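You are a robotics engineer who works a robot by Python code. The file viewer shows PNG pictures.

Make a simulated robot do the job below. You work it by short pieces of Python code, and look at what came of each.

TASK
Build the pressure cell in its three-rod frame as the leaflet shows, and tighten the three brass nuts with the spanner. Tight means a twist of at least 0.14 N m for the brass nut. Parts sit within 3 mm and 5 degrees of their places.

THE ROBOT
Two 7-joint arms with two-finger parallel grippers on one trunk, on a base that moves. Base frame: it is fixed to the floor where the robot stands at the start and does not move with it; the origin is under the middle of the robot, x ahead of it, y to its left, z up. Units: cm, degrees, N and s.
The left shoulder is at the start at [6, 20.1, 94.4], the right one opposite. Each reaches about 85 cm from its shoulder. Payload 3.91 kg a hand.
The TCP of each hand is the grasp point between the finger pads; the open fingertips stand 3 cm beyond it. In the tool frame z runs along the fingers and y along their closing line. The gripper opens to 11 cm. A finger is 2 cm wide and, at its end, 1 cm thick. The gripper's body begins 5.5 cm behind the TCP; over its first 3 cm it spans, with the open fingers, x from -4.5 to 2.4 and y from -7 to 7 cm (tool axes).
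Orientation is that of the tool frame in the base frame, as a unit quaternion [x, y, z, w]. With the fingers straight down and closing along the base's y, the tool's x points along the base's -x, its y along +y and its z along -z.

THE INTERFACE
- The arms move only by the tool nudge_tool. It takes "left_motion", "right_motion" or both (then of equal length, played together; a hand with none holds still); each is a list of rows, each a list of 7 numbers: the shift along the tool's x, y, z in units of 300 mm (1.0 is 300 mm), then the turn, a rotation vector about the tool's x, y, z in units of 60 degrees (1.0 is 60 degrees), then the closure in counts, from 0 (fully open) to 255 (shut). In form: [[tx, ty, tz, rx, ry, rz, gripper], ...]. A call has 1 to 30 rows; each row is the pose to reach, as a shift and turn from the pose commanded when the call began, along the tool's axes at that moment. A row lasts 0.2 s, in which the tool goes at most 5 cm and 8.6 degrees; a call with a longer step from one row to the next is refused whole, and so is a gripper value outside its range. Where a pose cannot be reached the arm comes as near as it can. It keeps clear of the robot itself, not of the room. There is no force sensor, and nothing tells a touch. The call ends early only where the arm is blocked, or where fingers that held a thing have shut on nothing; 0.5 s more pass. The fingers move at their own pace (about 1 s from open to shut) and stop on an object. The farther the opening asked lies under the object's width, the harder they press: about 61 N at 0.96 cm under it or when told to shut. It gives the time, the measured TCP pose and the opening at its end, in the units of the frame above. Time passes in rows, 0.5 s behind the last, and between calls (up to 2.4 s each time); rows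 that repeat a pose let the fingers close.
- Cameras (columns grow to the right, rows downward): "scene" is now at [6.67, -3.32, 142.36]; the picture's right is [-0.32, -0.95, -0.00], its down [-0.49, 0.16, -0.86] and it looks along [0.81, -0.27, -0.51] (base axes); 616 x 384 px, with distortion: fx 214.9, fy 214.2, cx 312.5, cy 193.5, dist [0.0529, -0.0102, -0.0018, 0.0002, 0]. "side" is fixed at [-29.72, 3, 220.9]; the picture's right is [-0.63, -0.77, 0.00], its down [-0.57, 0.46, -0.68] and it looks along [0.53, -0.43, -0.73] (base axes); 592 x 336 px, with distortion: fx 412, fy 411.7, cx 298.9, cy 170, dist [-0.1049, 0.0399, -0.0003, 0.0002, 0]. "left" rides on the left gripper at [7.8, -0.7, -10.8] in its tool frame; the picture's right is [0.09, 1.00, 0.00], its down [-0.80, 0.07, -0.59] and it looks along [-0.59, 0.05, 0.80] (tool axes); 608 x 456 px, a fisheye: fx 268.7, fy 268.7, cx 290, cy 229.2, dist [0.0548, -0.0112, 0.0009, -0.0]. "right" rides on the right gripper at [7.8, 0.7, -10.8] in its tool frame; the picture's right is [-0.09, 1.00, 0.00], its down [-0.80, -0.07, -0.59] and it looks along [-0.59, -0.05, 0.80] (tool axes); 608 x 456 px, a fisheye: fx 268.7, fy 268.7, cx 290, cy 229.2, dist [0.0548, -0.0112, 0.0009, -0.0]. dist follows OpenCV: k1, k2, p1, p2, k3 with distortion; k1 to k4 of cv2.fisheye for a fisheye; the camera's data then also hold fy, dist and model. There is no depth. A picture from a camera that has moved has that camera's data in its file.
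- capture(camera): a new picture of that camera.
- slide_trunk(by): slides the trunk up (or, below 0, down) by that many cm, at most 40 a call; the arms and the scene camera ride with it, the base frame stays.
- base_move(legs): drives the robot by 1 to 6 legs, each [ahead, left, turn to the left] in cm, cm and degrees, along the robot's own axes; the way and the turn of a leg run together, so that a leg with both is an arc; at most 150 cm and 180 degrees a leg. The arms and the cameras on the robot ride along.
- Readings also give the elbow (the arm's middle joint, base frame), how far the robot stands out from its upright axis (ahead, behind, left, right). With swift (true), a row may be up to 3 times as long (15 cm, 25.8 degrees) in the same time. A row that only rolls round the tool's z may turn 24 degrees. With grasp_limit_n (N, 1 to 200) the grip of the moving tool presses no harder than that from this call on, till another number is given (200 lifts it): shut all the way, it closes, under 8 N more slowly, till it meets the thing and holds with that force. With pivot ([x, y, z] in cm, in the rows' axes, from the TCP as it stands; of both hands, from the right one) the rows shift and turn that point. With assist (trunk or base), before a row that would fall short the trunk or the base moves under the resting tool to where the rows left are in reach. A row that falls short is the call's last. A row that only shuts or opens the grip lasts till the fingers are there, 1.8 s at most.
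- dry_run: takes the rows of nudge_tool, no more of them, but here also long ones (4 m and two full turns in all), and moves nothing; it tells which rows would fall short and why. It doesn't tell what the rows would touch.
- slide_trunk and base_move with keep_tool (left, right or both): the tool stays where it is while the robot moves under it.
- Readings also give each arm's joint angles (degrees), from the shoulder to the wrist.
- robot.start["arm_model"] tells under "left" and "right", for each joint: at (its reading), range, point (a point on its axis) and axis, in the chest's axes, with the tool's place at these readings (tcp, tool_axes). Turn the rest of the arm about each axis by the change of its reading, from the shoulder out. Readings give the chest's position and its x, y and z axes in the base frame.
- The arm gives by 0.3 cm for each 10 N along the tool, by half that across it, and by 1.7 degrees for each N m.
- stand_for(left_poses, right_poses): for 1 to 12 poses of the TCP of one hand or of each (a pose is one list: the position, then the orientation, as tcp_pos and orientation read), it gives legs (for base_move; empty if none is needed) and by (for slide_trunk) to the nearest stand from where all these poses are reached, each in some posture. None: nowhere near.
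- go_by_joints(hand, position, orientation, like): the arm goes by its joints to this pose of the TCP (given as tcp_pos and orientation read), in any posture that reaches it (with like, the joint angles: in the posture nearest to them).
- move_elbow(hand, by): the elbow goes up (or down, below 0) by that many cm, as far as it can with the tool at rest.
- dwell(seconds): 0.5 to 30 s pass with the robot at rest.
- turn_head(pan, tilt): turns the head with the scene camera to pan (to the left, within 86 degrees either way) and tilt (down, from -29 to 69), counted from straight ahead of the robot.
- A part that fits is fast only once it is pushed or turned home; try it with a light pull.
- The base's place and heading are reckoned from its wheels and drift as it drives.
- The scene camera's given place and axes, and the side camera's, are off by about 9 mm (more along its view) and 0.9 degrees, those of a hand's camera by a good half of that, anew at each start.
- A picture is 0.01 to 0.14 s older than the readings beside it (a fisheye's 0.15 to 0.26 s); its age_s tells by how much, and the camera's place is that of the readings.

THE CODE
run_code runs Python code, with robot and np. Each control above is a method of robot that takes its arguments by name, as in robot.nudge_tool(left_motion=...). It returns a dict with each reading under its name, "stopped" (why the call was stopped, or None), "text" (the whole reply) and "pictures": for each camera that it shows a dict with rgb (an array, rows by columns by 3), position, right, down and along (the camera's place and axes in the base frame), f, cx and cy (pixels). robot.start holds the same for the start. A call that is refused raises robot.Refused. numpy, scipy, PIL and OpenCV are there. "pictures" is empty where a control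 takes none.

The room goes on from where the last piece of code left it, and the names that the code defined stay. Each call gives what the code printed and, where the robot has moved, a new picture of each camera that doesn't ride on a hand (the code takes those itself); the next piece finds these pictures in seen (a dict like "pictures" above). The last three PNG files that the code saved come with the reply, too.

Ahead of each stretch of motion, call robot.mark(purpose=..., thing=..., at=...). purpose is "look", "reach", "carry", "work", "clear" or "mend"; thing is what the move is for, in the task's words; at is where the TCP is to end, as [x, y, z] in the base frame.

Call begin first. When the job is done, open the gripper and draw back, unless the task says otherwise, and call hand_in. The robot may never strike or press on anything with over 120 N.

Request:
begin()

```text
The code runs in /workdir/runs/start0.
time_s: 0.0
left_tcp_pos: [30.81, -1.46, 120.0]
left_orientation: [0.0, 1.0, 0.0, 0.0]
left_width: 10.99
left_joint angles: [-61.1, 22.6, -9.2, 58.8, -9.5, 114.6, 49.4]
left_elbow: [12.55, 20.09, 127.73]
right_tcp_pos: [19.04, -45.29, 110.24]
right_orientation: [-0.001, 1.0, 0.0, -0.001]
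right_width: 10.98
right_joint angles: [52.8, -21.2, 6.6, 89.8, -11.4, 96.4, -49.1]
right_elbow: [-1.49, -21.79, 127.0]
trunk travel left (down, up): [-38.8, 20.2]
robot x, y, heading: [-0.11, -0.07, -0.3]
stands out: [36.1, 28.7, 29.5, 52.3]
chest position: [0.09, -0.15, 94.37]
chest axes: [[1.0, 0.0, -0.0007], [0.0, 1.0, 0.0008], [0.0007, -0.0008, 1.0]]
head pan, tilt: [-18.6, 30.9]
at 0 s; pictures: scene, side
```

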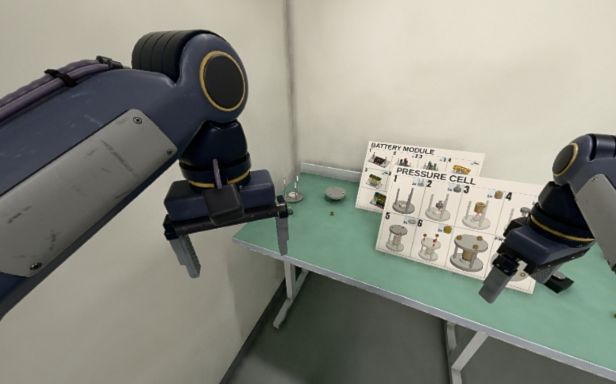

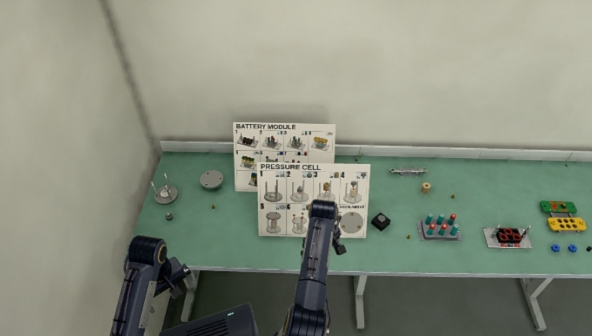

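```python
import cv2, json
from PIL import Image
print(robot.start.keys())
for k,v in robot.start.items():
    if k not in('pictures','text'): print(k,v)
def save(p,name,box=None,s=3):
    im=p['rgb'] if isinstance(p,dict) else p
    if box: im=im[box[1]:box[3],box[0]:box[2]]
    Image.fromarray(cv2.resize(im,None,fx=s,fy=s,interpolation=cv2.INTER_CUBIC)).save(name)
P=robot.start['pictures']
for k,v in P.items(): print(k,{a:b for a,b in v.items() if a!='rgb'})
save(P['side'],'a.png',(120,100,592,290),4)
save(P['scene'],'b.png',(340,130,560,310),6)
```

```text
dict_keys(['stopped', 'text', 'time_s', 'left_tcp_pos', 'left_orientation', 'left_width', 'left_joint angles', 'left_elbow', 'right_tcp_pos', 'right_orientation', 'right_width', 'right_joint angles', 'right_elbow', 'trunk travel left (down, up)', 'robot x, y, heading', 'stands out', 'chest position', 'chest axes', 'head pan, tilt', 'pictures', 'arm_model'])
stopped None
time_s 0.0
left_tcp_pos [30.81, -1.46, 120.0]
left_orientation [0.0, 1.0, 0.0, 0.0]
left_width 10.99
left_joint angles [-61.1, 22.6, -9.2, 58.8, -9.5, 114.6, 49.4]
left_elbow [12.55, 20.09, 127.73]
right_tcp_pos [19.04, -45.29, 110.24]
right_orientation [-0.001, 1.0, 0.0, -0.001]
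right_width 10.98
right_joint angles [52.8, -21.2, 6.6, 89.8, -11.4, 96.4, -49.1]
right_elbow [-1.49, -21.79, 127.0]
trunk travel left (down, up) [-38.8, 20.2]
robot x, y, heading [-0.11, -0.07, -0.3]
stands out [36.1, 28.7, 29.5, 52.3]
chest position [0.09, -0.15, 94.37]
chest axes [[1.0, 0.0, -0.0007], [0.0, 1.0, 0.0008], [0.0007, -0.0008, 1.0]]
head pan, tilt [-18.6, 30.9]
arm_model {'left': {'at': [-61.13, 22.6, -9.19, 58.8, -9.49, 114.56, 49.38], 'range': [[-129.0, 129.0], [-84.0, 118.0], [-147.0, 147.0], [2.0, 152.0], [-164.0, 164.0], [-115.0, 115.0], [-172.0, 172.0]], 'point': [[5.95, 14.68, -15.1], [5.94, 20.21, 0.01], [7.81, 20.23, 9.98], [12.19, 20.25, 33.23], [18.1, 13.36, 37.39], [30.65, -1.27, 46.23], [30.66, -1.28, 39.23]], 'axis': [[-0.0006, 0.3436, 0.9391], [0.8758, 0.4535, -0.1653], [-0.1849, -0.0012, -0.9828], [0.7934, 0.59, -0.15], [-0.5919, 0.69, -0.4166], [0.759, 0.6511, 0.0], [-0.0006, 0.0008, 1.0]], 'slides': [False, False, False, False, False, False, False], 'tcp': [30.67, -1.29, 25.73], 'tool_axes': [[-1.0, 0.0, -0.0006], [0.0, 1.0, -0.0008], [0.0006, -0.0008, -1.0]]}, 'right': {'at': [52.79, -21.2, 6.62, 89.78, -11.39, 96.44, -49.07], 'range': [[-129.0, 129.0], [-84.0, 118.0], [-147.0, 147.0], [2.0, 152.0], [-164.0, 164.0], [-115.0, 115.0], [-172.0, 172.0]], 'point': [[5.95, -14.56, -15.08], [5.94, -20.07, 0.04], [3.71, -20.56, 9.92], [-1.48, -21.71, 32.98], [5.02, -29.2, 34.11], [18.83, -45.13, 36.51], [18.84, -45.13, 29.51]], 'axis': [[0.0006, 0.3422, -0.9396], [0.7962, 0.5683, 0.2075], [-0.2193, -0.0485, 0.9745], [0.726, 0.6592, 0.1962], [0.651, -0.7506, 0.1131], [0.7555, 0.6552, 0.0], [0.0006, -0.0007, -1.0]], 'slides': [False, False, False, False, False, False, False], 'tcp': [18.85, -45.14, 16.01], 'tool_axes': [[-1.0, -0.0001, -0.0006], [-0.0001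, 1.0, -0.0007], [0.0006, -0.0007, -1.0]]}}
scene {'position': array([  6.67,  -3.32, 142.36]), 'right': array([-3.182e-01, -9.480e-01, -5.000e-04]), 'down': array([-0.488 ,  0.1643, -0.8572]), 'along': array([ 0.8128, -0.2725, -0.5149]), 'f': 214.9, 'cx': 312.5, 'cy': 193.5, 'fy': 214.2, 'dist': array([ 0.0529, -0.0102, -0.0018,  0.0002,  0.    ]), 'model': 'radial', 'age_s': 0.044}
right {'position': array([ 11.22, -44.58, 121.16]), 'right': array([ 8.750e-02,  9.961e-01, -4.000e-04]), 'down': array([ 0.8006, -0.0702,  0.5951]), 'along': array([ 0.5927, -0.0524, -0.8037]), 'f': 268.7, 'cx': 290.0, 'cy': 229.2, 'fy': 268.7, 'dist': array([ 0.0548, -0.0112,  0.0009, -0.    ]), 'model': 'fisheye', 'age_s': 0.163}
left {'position': array([ 23.09,  -2.16, 130.85]), 'right': array([-0.0885,  0.9961,  0.0024]), 'down': array([0.801 , 0.0697, 0.5947]), 'along': array([ 0.5921,  0.0546, -0.804 ]), 'f': 268.7, 'cx': 290.0, 'cy': 229.2, 'fy': 268.7, 'dist': array([ 0.0548, -0.0112,  0.0009, -0.    ]), 'model': 'fisheye', 'age_s': 0.194}
side {'position': array([-29.72,   3.  , 220.9 ]), 'right': array([-0.6333, -0.7739,  0.    ]), 'down': array([-0.5652,  0.4625, -0.6831]), 'along': array([ 0.5286, -0.4326, -0.7304]), 'f': 412.0, 'cx': 298.9, 'cy': 170.0, 'fy': 411.7, 'dist': array([-0.1049,  0.0399, -0.0003,  0.0002,  0.    ]), 'model': 'radial', 'age_s': 0.017}
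at 0 s; pictures: a.png, b.png
```

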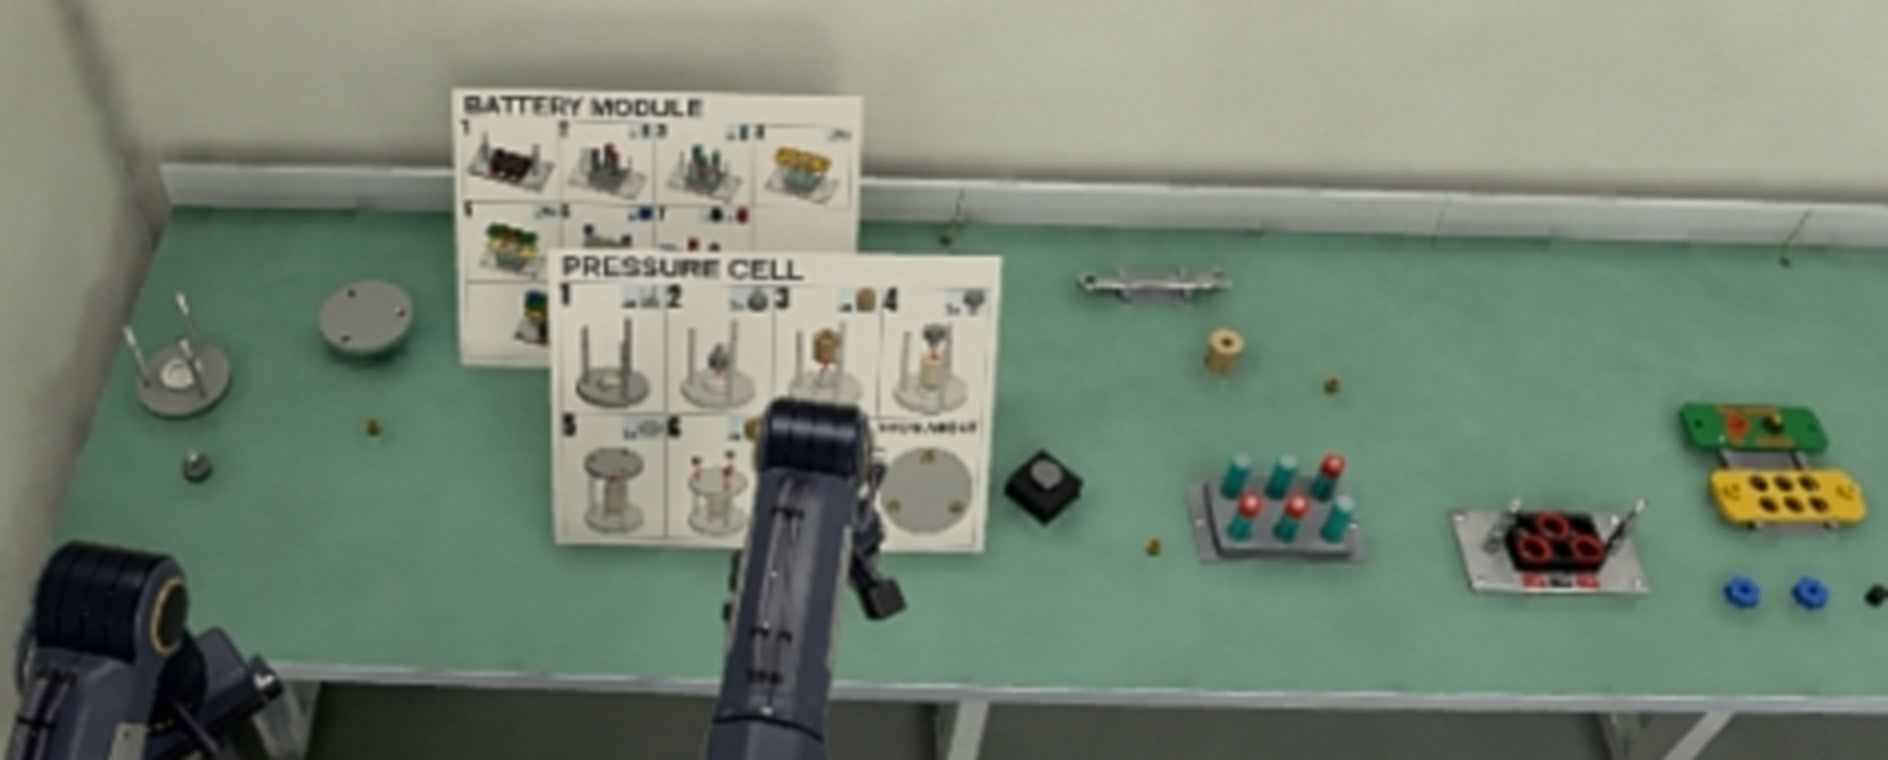

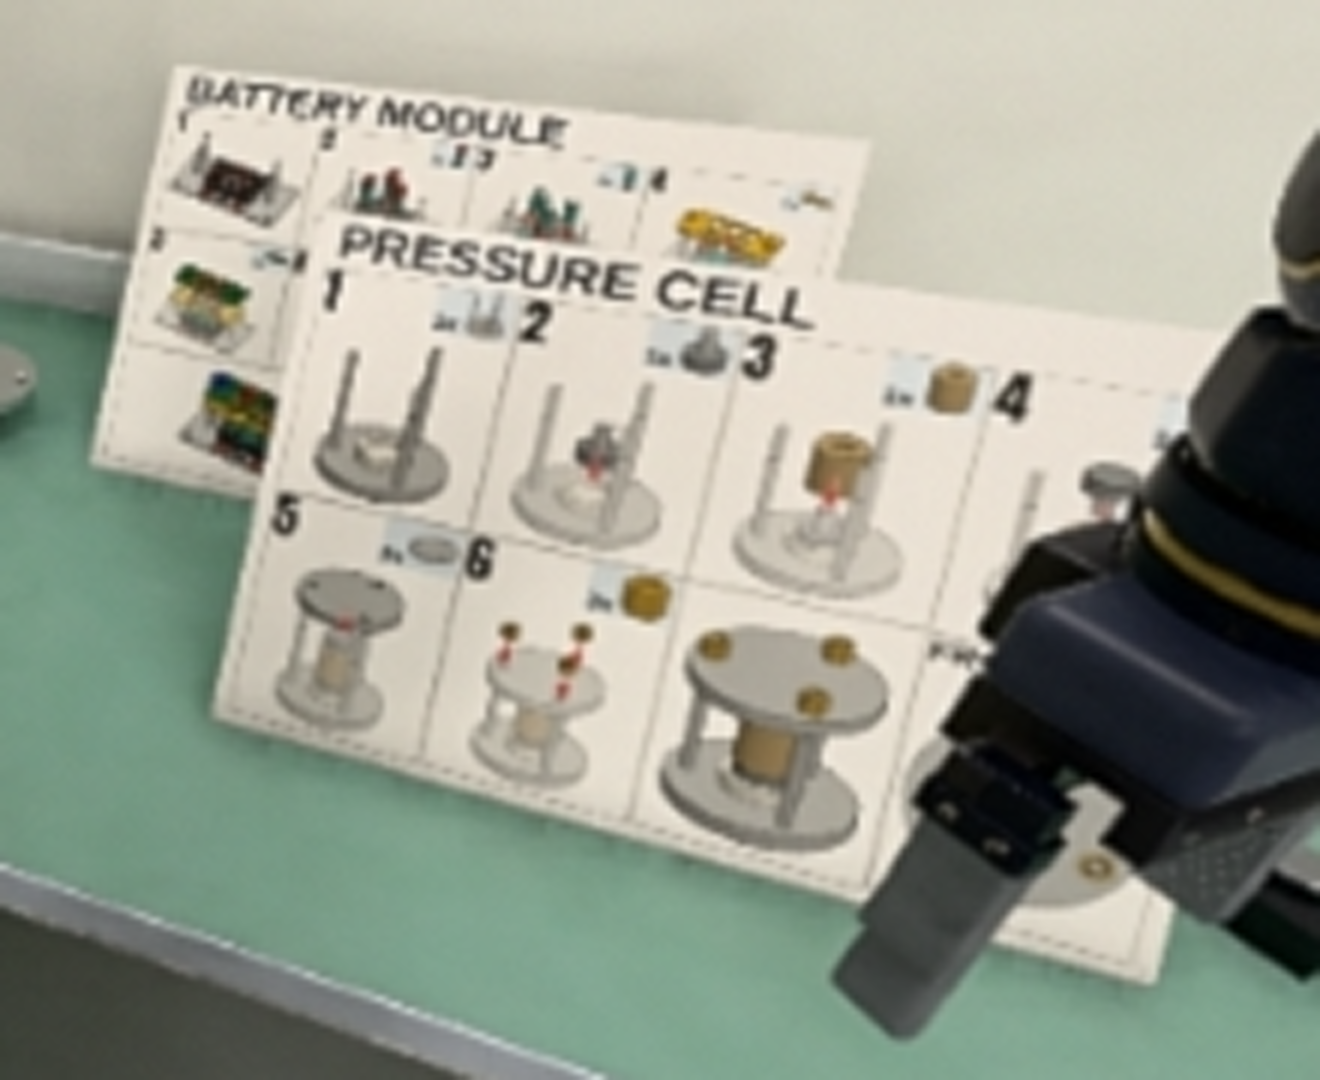

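```python
from scipy.spatial.transform import Rotation as Rot
from scipy.optimize import least_squares
np.set_printoptions(precision=2,suppress=True,linewidth=160)
def KD(p): return np.array([[p['f'],0,p['cx']],[0,p.get('fy',p['f']),p['cy']],[0,0,1.]]),np.array(p['dist'],float)
def camR(p): return np.array([p['right'],p['down'],p['along']]).T
def ray(p,uv):
    K,D=KD(p); a=np.array(uv,float).reshape(-1,1,2)
    n=(cv2.fisheye.undistortPoints(a,K,D) if p['model']=='fisheye' else cv2.undistortPoints(a,K,D)).reshape(-1,2)
    d=np.c_[n,np.ones(len(n))]@camR(p).T
    d/=np.linalg.norm(d,axis=1)[:,None]
    return d[0] if np.ndim(uv)==1 else d
def onz(p,uv,z):
    d=ray(p,uv);o=np.array(p['position'])
    return o+d*((z-o[2])/d[...,2])[...,None]
def proj(p,X):
    K,D=KD(p); c=((np.array(X,float).reshape(-1,3)-p['position'])@camR(p)).reshape(-1,1,3)
    uv=(cv2.fisheye.projectPoints(c,np.zeros(3),np.zeros(3),K,D)[0] if p['model']=='fisheye' else cv2.projectPoints(c,np.zeros(3),np.zeros(3),K,D)[0]).reshape(-1,2)
    return uv[0] if np.ndim(X)==1 else uv
def tri(obs):
    A=np.zeros((3,3));b=np.zeros(3)
    for p,uv in obs:
        d=ray(p,uv);M=np.eye(3)-np.outer(d,d);A+=M;b+=M@p['position']
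    X=np.linalg.solve(A,b)
    return X,[np.round(proj(p,X)-uv,1) for p,uv in obs]
def cap(c): return robot.capture(camera=c)['pictures'][c]
def grid(p,name,box,s=6,step=10,pts=None,ret=False):
    im=p['rgb'][box[1]:box[3],box[0]:box[2]]
    im=cv2.resize(im,None,fx=s,fy=s,interpolation=cv2.INTER_CUBIC).copy()
    for u in range((box[0]//step+1)*step,box[2],step):
        x=int((u-box[0]+.5)*s);cv2.line(im,(x,0),(x,8),(255,0,0),1);cv2.putText(im,str(u),(x-12,20),0,.4,(255,0,0),1)
    for v in range((box[1]//step+1)*step,box[3],step):
        y=int((v-box[1]+.5)*s);cv2.line(im,(0,y),(8,y),(255,0,0),1);cv2.putText(im,str(v),(10,y+4),0,.4,(255,0,0),1)
    if pts is not None:
        for u,v in pts: cv2.circle(im,(int((u-box[0]+.5)*s),int((v-box[1]+.5)*s)),1,(255,0,255),-1)
    if ret: return im
    Image.fromarray(im).save(name)
save(P['left'],'a.png',s=2);save(P['right'],'b.png',s=2)
grid(P['scene'],'c.png',(220,150,400,270),8)
```

```text
at 0 s; pictures: a.png, b.png, c.png
```

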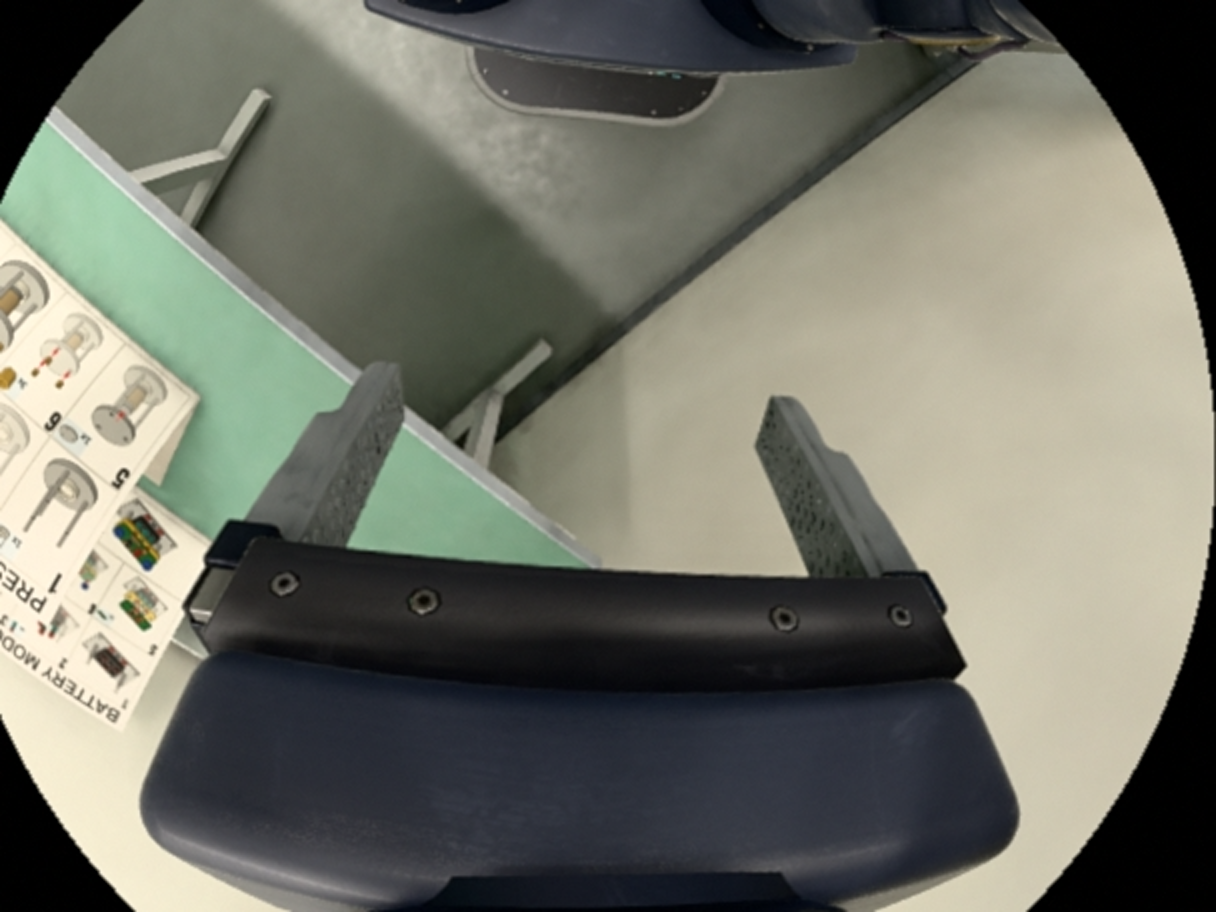

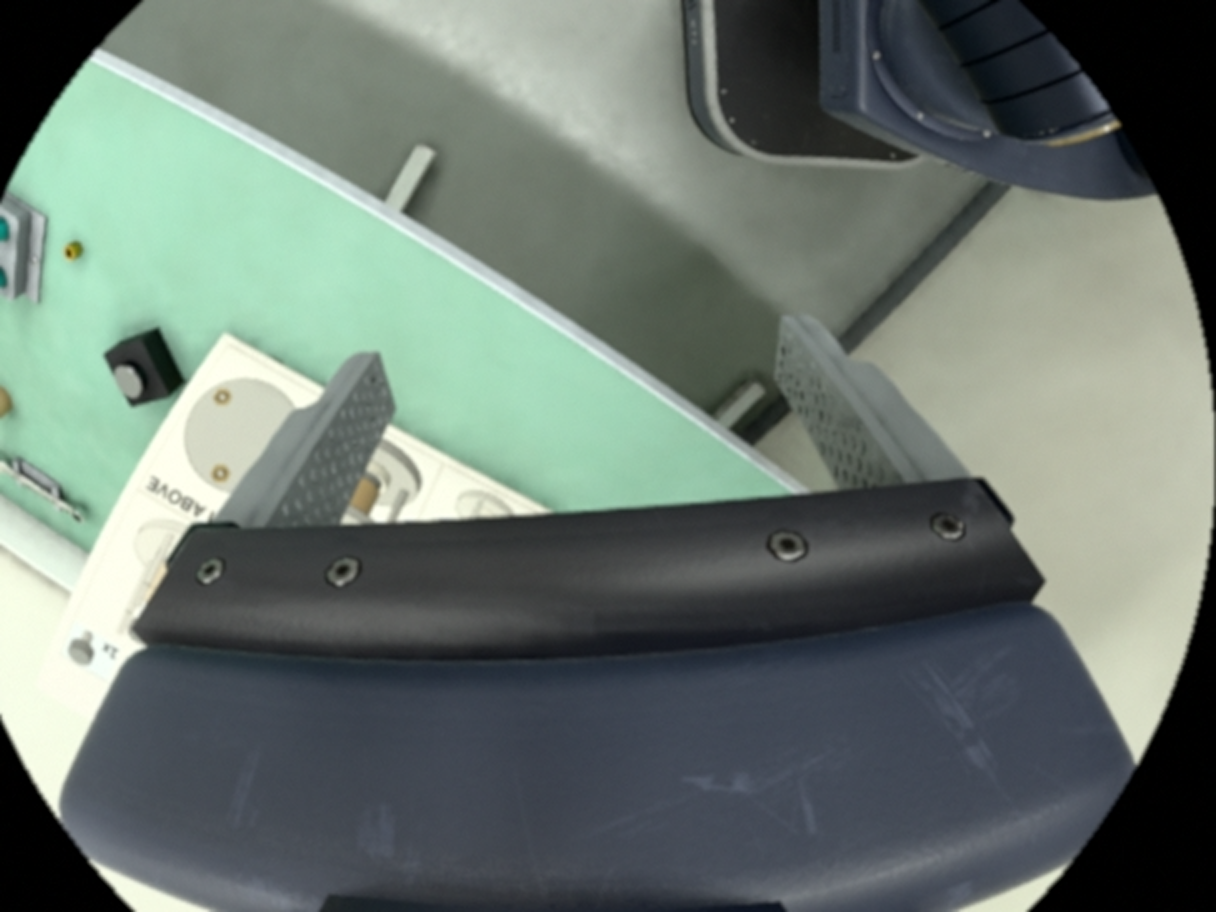

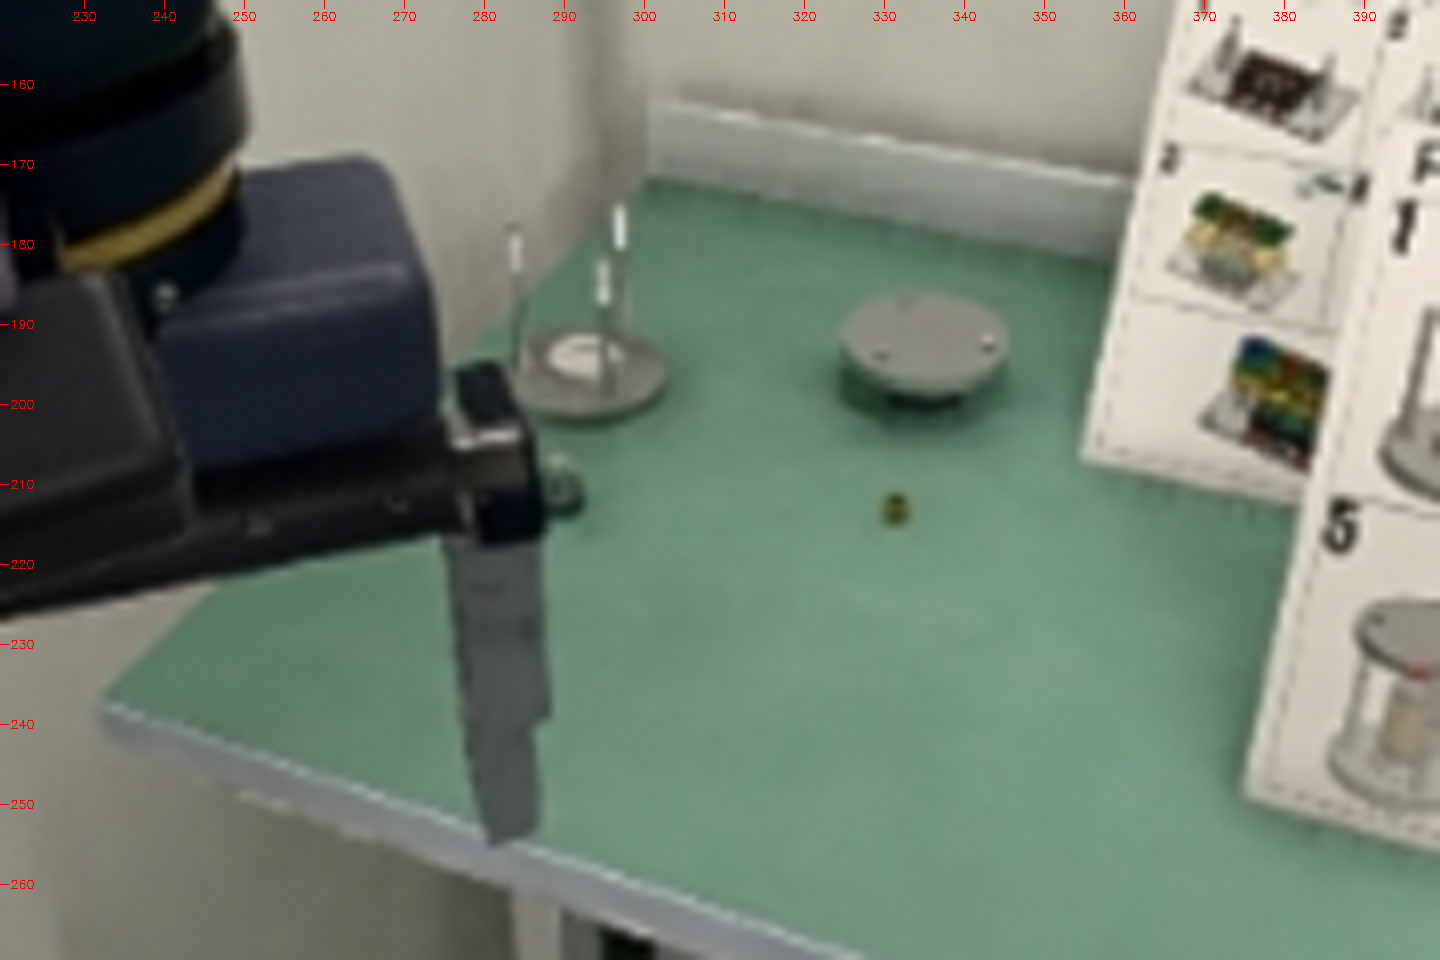

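```python
S=P['side'];C=P['scene']
def sd(x,y): return (120+x/4-.5,100+y/4-.5)
print('nut1',tri([(S,sd(373,428)),(C,(331.5,213))]))
print('plate',tri([(S,sd(366,316)),(C,(335,192))]))
print('frame',tri([(S,sd(178,373)),(C,(293,194))]))
print('corner',tri([(S,sd(172,208)),(C,(300.5,172))]))
print('leaf bl',tri([(S,sd(556,543)),(C,(375,249)),(P['left'],(99.5,197))]))
print('leaf br',tri([(S,sd(984,551)),(C,(340+1158/6,130+983/6)),(P['right'],(112.5,166))]))
print('leaf tl',tri([(S,sd(549,250)),(C,(340+330/6,130+215/6))]))
print('leaf2 tl',tri([(S,sd(452,88)),(C,(340+175/6,130+66/6))]))
print('leaf2 bl',tri([(S,sd(462,364)),(C,(354.5,207))]))
print('nut2',tri([(S,sd(1153,548)),(P['right'],(36,125))]))
print('pist',tri([(S,sd(1046,472)),(P['right'],(63,190))]))
```

```text
nut1 (array([ 72.44, -34.44,  89.26]), [array([-1.8,  0.1]), array([1.7, 0.4])])
plate (array([ 83.97, -40.97,  91.75]), [array([-1.8,  0.1]), array([1.6, 0.4])])
frame (array([ 89.44, -22.  ,  91.41]), [array([-0.8,  0.3]), array([ 0.7, -0. ])])
corner (array([114.06, -32.81,  89.87]), [array([-1.4,  0.4]), array([1.1, 0. ])])
leaf bl (array([ 51.52, -42.23,  85.71]), [array([-1.5, -0.4]), array([1.8, 1.8]), array([-0.3,  1.4])])
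leaf br (array([ 23.67, -74.63,  85.19]), [array([0.3, 0.5]), array([3., 3.]), array([1.1, 6.1])])
leaf tl (array([ 61.98, -51.66, 112.43]), [array([-0.7, -0.2]), array([0.8, 0.3])])
leaf2 tl (array([ 86.28, -56.57, 113.35]), [array([-1.3, -0.1]), array([1.2, 0.3])])
leaf2 bl (array([ 75.47, -46.95,  87.42]), [array([-1.8, -0.2]), array([1.7, 0.7])])
nut2 (array([ 12.17, -85.86,  87.63]), [array([0.3, 1.3]), array([-1. ,  2.9])])
pist (array([ 24.01, -83.34,  89.65]), [array([1. , 1.5]), array([0.5, 4.2])])
at 0 s; pictures: none, as the robot has not moved
```

```python
Z=87
for n,uv in dict(e1=sd(290,665),e2=sd(1880,697),e3=sd(1000,684),b1=sd(172,208),b2=sd(1880,248),l1=sd(55,540),frame=sd(182,384),p1=sd(197,470),nut1=sd(373,430),nut2=sd(1153,550),nut3=sd(1331,388),cyl=sd(1222,365),blk=sd(1043,495),sp1=sd(1085,290),sp2=sd(1225,290),plate=sd(370,338),lbl=sd(556,543),lbr=sd(984,551),l2bl=sd(462,364),bat1=sd(1188,483),bat2=sd(1200,560),bat3=sd(1367,560)).items(): print(n,onz(S,uv,Z))
print('corner',onz(C,(232,237),Z), onz(C,(325,268),Z))
print('wall floor',onz(P['left'],(255,210),0),onz(P['left'],(470,30),0), onz(C,(228,384),0), onz(C,(280,298),0))
print('feet',onz(P['left'],(131,47),2),onz(P['left'],(272,173),2),onz(P['right'],(213,75),2))
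print('base',onz(P['left'],(245,50),25),onz(P['left'],(350,58),25),onz(P['right'],(355,75),25))
save(S,'a.png',s=3);save(C,'b.png',s=3)
```

```text
e1 [ 54.69 -15.06  87.  ]
e2 [ -43.13 -126.86   87.  ]
e3 [ 11.97 -64.41  87.  ]
b1 [117.02 -34.22  87.  ]
b2 [ -16.06 -186.71   87.  ]
l1 [81.59 -3.61 87.  ]
frame [ 91.74 -22.83  87.  ]
p1 [ 80.42 -18.8   87.  ]
nut1 [ 73.51 -35.55  87.  ]
nut2 [ 12.66 -86.47  87.  ]
nut3 [  13.9  -117.01   87.  ]
cyl [  23.49 -110.44   87.  ]
blk [ 24.1  -82.99  87.  ]
sp1 [  40.34 -107.18   87.  ]
sp2 [  30.31 -119.43   87.  ]
plate [ 84.6 -41.9  87. ]
lbl [ 50.23 -42.14  87.  ]
lbr [ 23.17 -73.66  87.  ]
l2bl [ 75.17 -47.64  87.  ]
bat1 [ 15.7 -95.4  87. ]
bat2 [  8.92 -89.12  87.  ]
bat3 [  -1.75 -101.81   87.  ]
corner [73.7   5.77 87.  ] [ 49.32 -21.76  87.  ]
wall floor [107.45 -14.67   0.  ] [-8.   83.18  0.  ] [65.09 22.71  0.  ] [102.42 -11.18   0.  ]
feet [ 17.96 -77.63   2.  ] [82.41 -6.01  2.  ] [ 15.55 -77.64   2.  ]
base [ 22.31 -18.28  25.  ] [21.54 20.   25.  ] [ 19.28 -23.21  25.  ]
at 0 s; pictures: a.png, b.png
```

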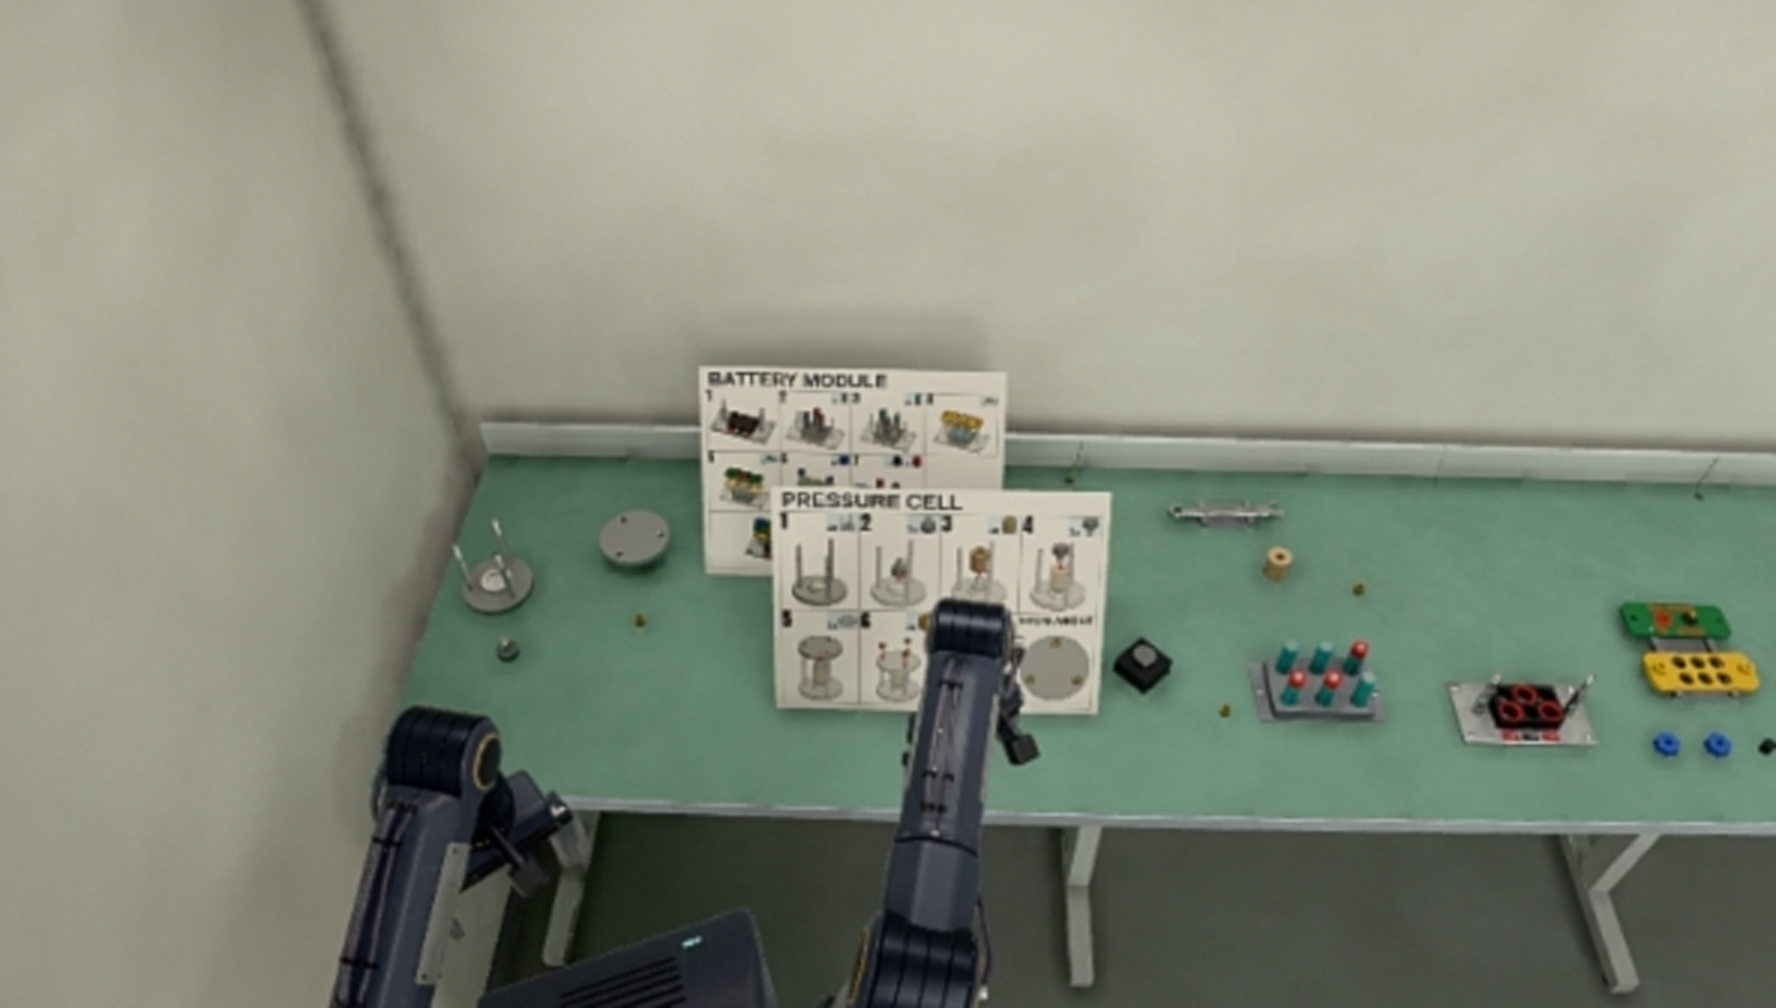

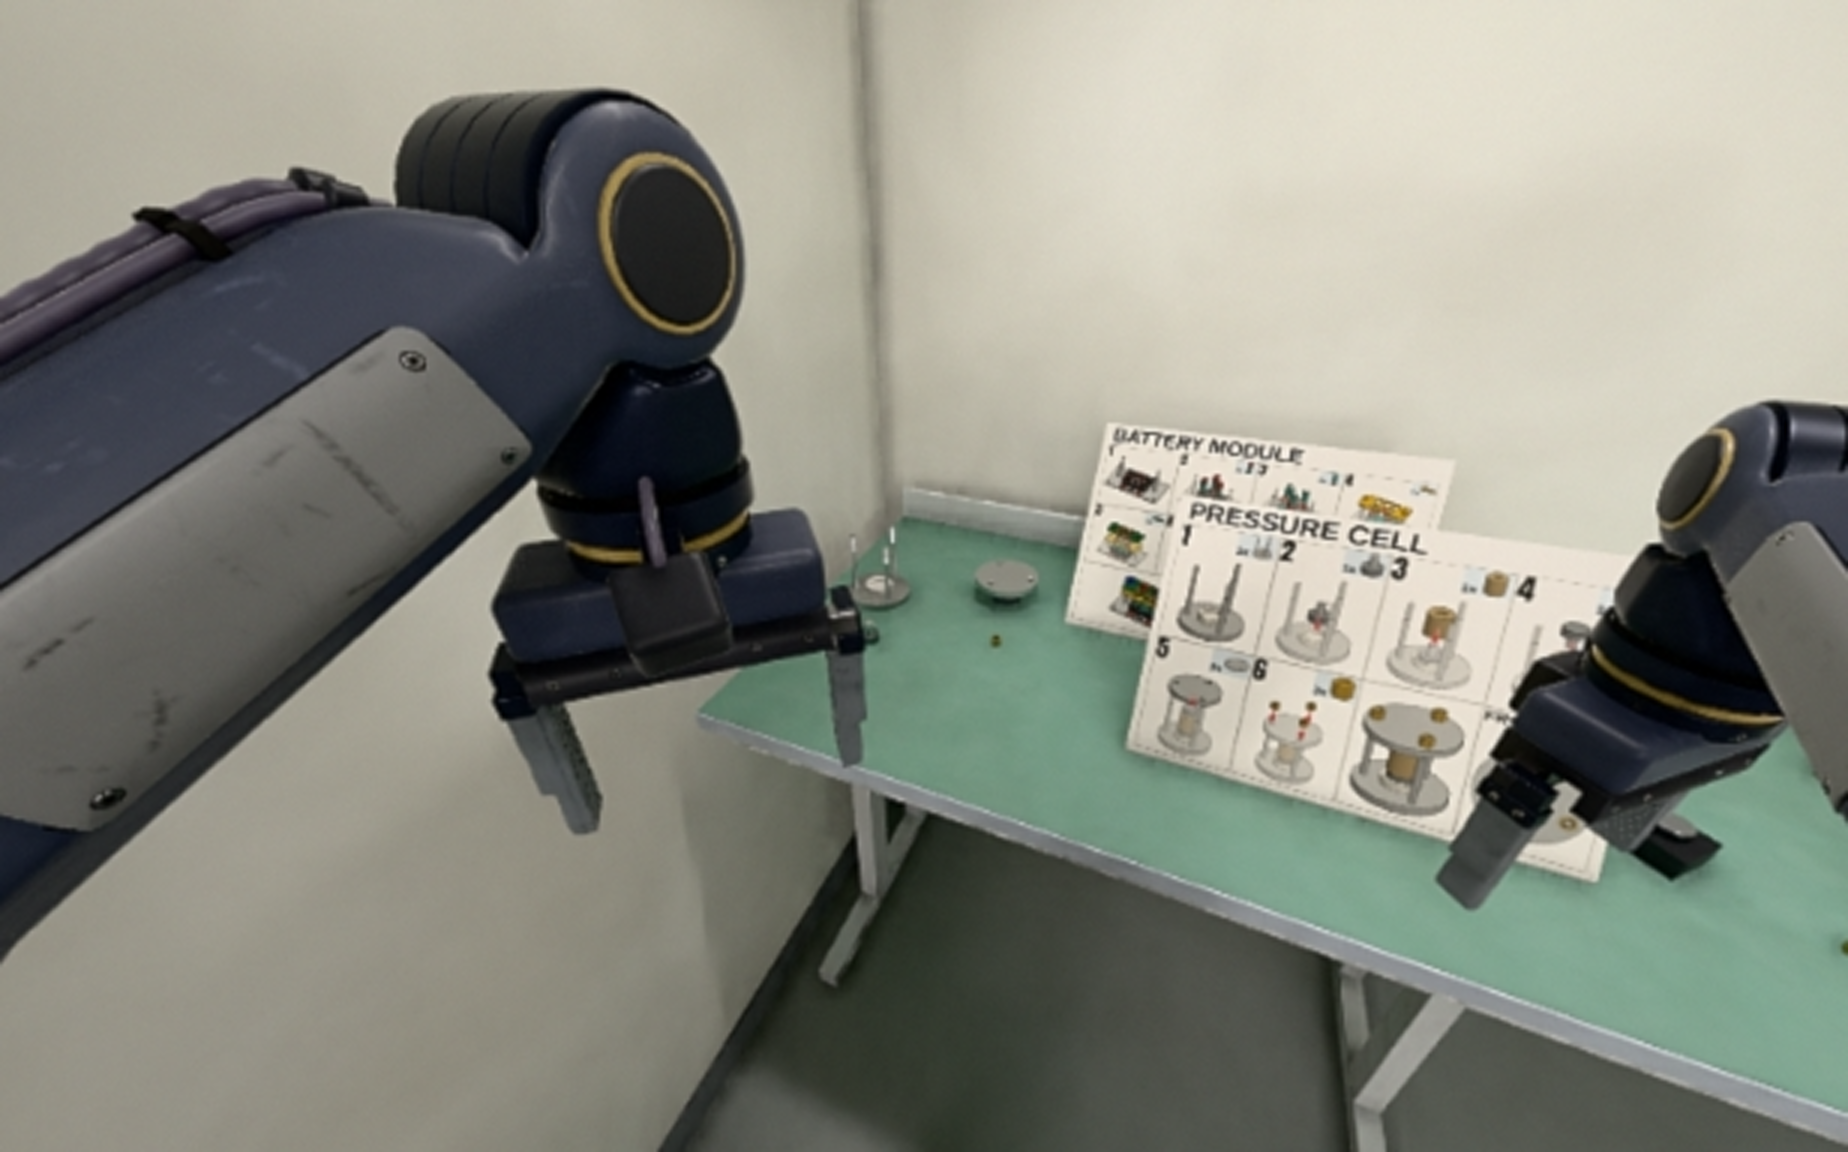

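```python
L=P['left'];Rr=P['right']
print(tri([(L,(183,3)),(Rr,(411,52))]))
for z in (65,75,80):
    print(z,onz(L,(183,3),z),onz(L,(300,32),z),onz(L,(360,36),z),onz(L,(427,30),z),onz(Rr,(411,52),z),onz(Rr,(500,92),z),onz(Rr,(560,98),z))
print(tri([(L,(247,50)),(Rr,(365,75))]))
TH=np.radians(-41.2)
RB=Rot.from_euler('z',TH).as_matrix()
def B(a,l,z): return RB@np.array([a,l,z],float)
def toB(X): return np.asarray(X)@RB
AM=robot.start['arm_model']
def fk(h,q):
    m=AM[h];R=np.eye(3);t=np.zeros(3);pts=[]
    for i in range(7):
        p=np.array(m['point'][i]);ax=np.array(m['axis'][i]);ax=ax/np.linalg.norm(ax)
        pts.append(R@p+t)
        Ri=Rot.from_rotvec(ax*np.radians(q[i]-m['at'][i])).as_matrix()
        t=R@(p-Ri@p)+t;R=R@Ri
    return R@np.array(m['tcp'])+t,R@np.array(m['tool_axes']).T,np.array(pts)
for h in('left','right'): print(fk(h,[0,0,0,2,0,0,0]))
print(robot.start['text'])
```

```text
(array([ 11.74, -23.92,  72.85]), [array([ 0.8, -3.9]), array([-1.2,  4.4])])
65 [ 11.13 -27.02  65.  ] [17.67 -0.27 65.  ] [16.61 13.17 65.  ] [11.28 29.02 65.  ] [ 10.89 -20.32  65.  ] [17.39  3.82 65.  ] [15.76 26.86 65.  ]
75 [ 12.95 -23.25  75.  ] [18.49 -0.56 75.  ] [17.6  10.84 75.  ] [13.07 24.28 75.  ] [ 10.94 -24.64  75.  ] [16.29 -4.8  75.  ] [14.96 14.14 75.  ]
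80 [ 13.86 -21.36  80.  ] [18.9 -0.7 80. ] [18.09  9.68 80.  ] [13.97 21.92 80.  ] [ 10.97 -26.8   80.  ] [15.74 -9.11 80.  ] [14.55  7.78 80.  ]
(array([ 21.05, -18.24,  18.35]), [array([ 0.9, -3. ]), array([-0.7,  3.1])])
(array([ 7.68, 49.57, 80.27]), array([[ 1.  ,  0.  ,  0.03],
       [-0.01,  0.94,  0.34],
       [-0.03, -0.34,  0.94]]), array([[  5.95,  14.68, -15.1 ],
       [  5.94,  20.21,   0.01],
       [  5.92,  23.69,   9.54],
       [  5.92,  31.82,  31.76],
       [  6.26,  35.25,  41.13],
       [  6.98,  42.53,  61.03],
       [  7.21,  44.94,  67.6 ]]))
(array([  7.69, -49.32,  80.36]), array([[ 1.  , -0.  ,  0.03],
       [ 0.01,  0.94, -0.34],
       [-0.03,  0.34,  0.94]]), array([[  5.95, -14.56, -15.08],
       [  5.94, -20.07,   0.04],
       [  5.93, -23.54,   9.57],
       [  5.92, -31.64,  31.8 ],
       [  6.26, -35.05,  41.18],
       [  6.99, -42.31,  61.1 ],
       [  7.23, -44.7 ,  67.68]]))
time_s: 0.0
left_tcp_pos: [30.81, -1.46, 120.0]
left_orientation: [0.0, 1.0, 0.0, 0.0]
left_width: 10.99
left_joint angles: [-61.1, 22.6, -9.2, 58.8, -9.5, 114.6, 49.4]
left_elbow: [12.55, 20.09, 127.73]
right_tcp_pos: [19.04, -45.29, 110.24]
right_orientation: [-0.001, 1.0, 0.0, -0.001]
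right_width: 10.98
right_joint angles: [52.8, -21.2, 6.6, 89.8, -11.4, 96.4, -49.1]
right_elbow: [-1.49, -21.79, 127.0]
trunk travel left (down, up): [-38.8, 20.2]
robot x, y, heading: [-0.11, -0.07, -0.3]
stands out: [36.1, 28.7, 29.5, 52.3]
chest position: [0.09, -0.15, 94.37]
chest axes: [[1.0, 0.0, -0.0007], [0.0, 1.0, 0.0008], [0.0007, -0.0008, 1.0]]
head pan, tilt: [-18.6, 30.9]
at 0 s; pictures: none, as the robot has not moved
```

```python
ST=dict(robot.start)
def upd(r):
    for k,v in r.items():
        if k!='pictures': ST[k]=v
    if r.get('stopped'): print('STOPPED',r['stopped'])
    return r
def pose(h): return np.array(ST[h+'_tcp_pos']),Rot.from_quat(ST[h+'_orientation']).as_matrix()
def leg_to(x,y,hd,frm=None):
    x0,y0,h0=frm if frm is not None else ST['robot x, y, heading']
    d=Rot.from_euler('z',-h0,degrees=True).apply([x-x0,y-y0,0]);t=np.radians(hd-h0)
    v=Rot.from_euler('z',-t/2).apply(d)*(1 if abs(t)<1e-4 else (t/2)/np.sin(t/2))
    return [float(v[0]),float(v[1]),float(hd-h0)]
def stand(a,l,t): 
    p=B(a,l,0);return (p[0],p[1],np.degrees(TH)+t)
def show():
    x,y,h=ST['robot x, y, heading'];print('base',toB([x,y,0])[:2],round(h-np.degrees(TH),1),'chest z',ST['chest position'][2],'t',ST['time_s'])
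    for h in('left','right'):
        p,R=pose(h);print(h,'tcp',toB(p),'w',ST[h+'_width'],'x',toB(R[:,0]).round(3).tolist(),'z',toB(R[:,2]).round(3).tolist(),'elb',toB(ST[h+'_elbow']),'q',ST[h+'_joint angles'])
robot.mark(purpose='reach',thing='lower piston of the pressure cell',at=[80,-18,91])
lg=leg_to(*stand(27,20,4));print(lg)
r=upd(robot.base_move(legs=[lg]));print(r['text'])
upd(robot.slide_trunk(by=10))
upd(robot.turn_head(pan=5,tilt=48))
show()
```

```text
[33.24452053412307, 8.419988206888549, -36.900000000000006]
time_s: 2.5
left_tcp_pos: [57.07, -22.13, 119.88]
left_orientation: [0.313, 0.95, 0.001, 0.0]
left_width: 10.99
left_joint angles: [-61.1, 22.6, -9.2, 58.8, -9.5, 114.6, 49.3]
left_elbow: [55.14, 6.62, 127.63]
right_tcp_pos: [21.39, -50.39, 110.11]
right_orientation: [0.315, 0.949, 0.001, 0.0]
right_width: 10.98
right_joint angles: [52.8, -21.2, 6.6, 89.8, -11.4, 96.5, -49.1]
right_elbow: [19.05, -19.22, 127.49]
trunk travel left (down, up): [-38.8, 20.2]
robot x, y, heading: [33.1, -2.72, -36.4]
stands out: [36.2, 28.7, 29.5, 52.3]
chest position: [33.2, -2.8, 94.25]
chest axes: [[0.8031, -0.5958, -0.0009], [0.5958, 0.8031, 0.0008], [0.0002, -0.0011, 1.0]]
head pan, tilt: [-18.6, 30.9]
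base [26.69 19.75] 4.8 chest z 104.39 t 5.6
left tcp [ 57.6   20.93 129.92] w 10.99 x [-0.997, -0.08, 0.001] z [-0.002, 0.004, -1.0] elb [ 37.51  40.82 137.57] q [-60.9, 22.7, -9.1, 58.7, -9.5, 114.6, 49.3]
right tcp [ 49.27 -23.69 120.18] w 10.98 x [-0.997, -0.082, 0.002] z [-0.002, -0.001, -1.0] elb [ 27.2   -1.93 137.55] q [52.9, -21.2, 6.7, 89.8, -11.3, 96.4, -49.2]
at 6 s; pictures: scene, side
```

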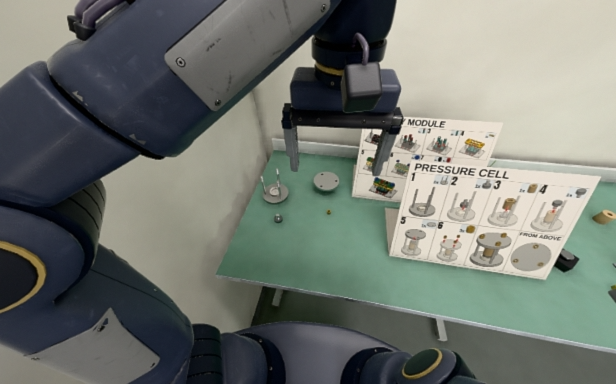

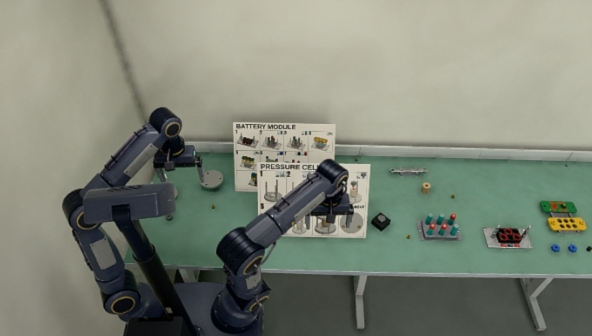

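```python
def capn(c,n=3):
    ps=[cap(c) for i in range(n)];p=dict(ps[-1]);p['rgb']=np.mean([q['rgb'] for q in ps],0).astype(np.uint8)
    if c in('left','right'): p['tp'],p['tR']=pose(c);p['hand']=c
    return p
C1=capn('scene',4)
save(C1,'a.png',(380,155,610,290),8)
grid(C1,'b.png',(245,155,355,235),12)
L1=capn('left',1);R1=capn('right',1)
save(np.hstack([L1['rgb'],R1['rgb']]),'c.png',s=1.5)
```

```text
at 6 s; pictures: a.png, b.png, c.png
```

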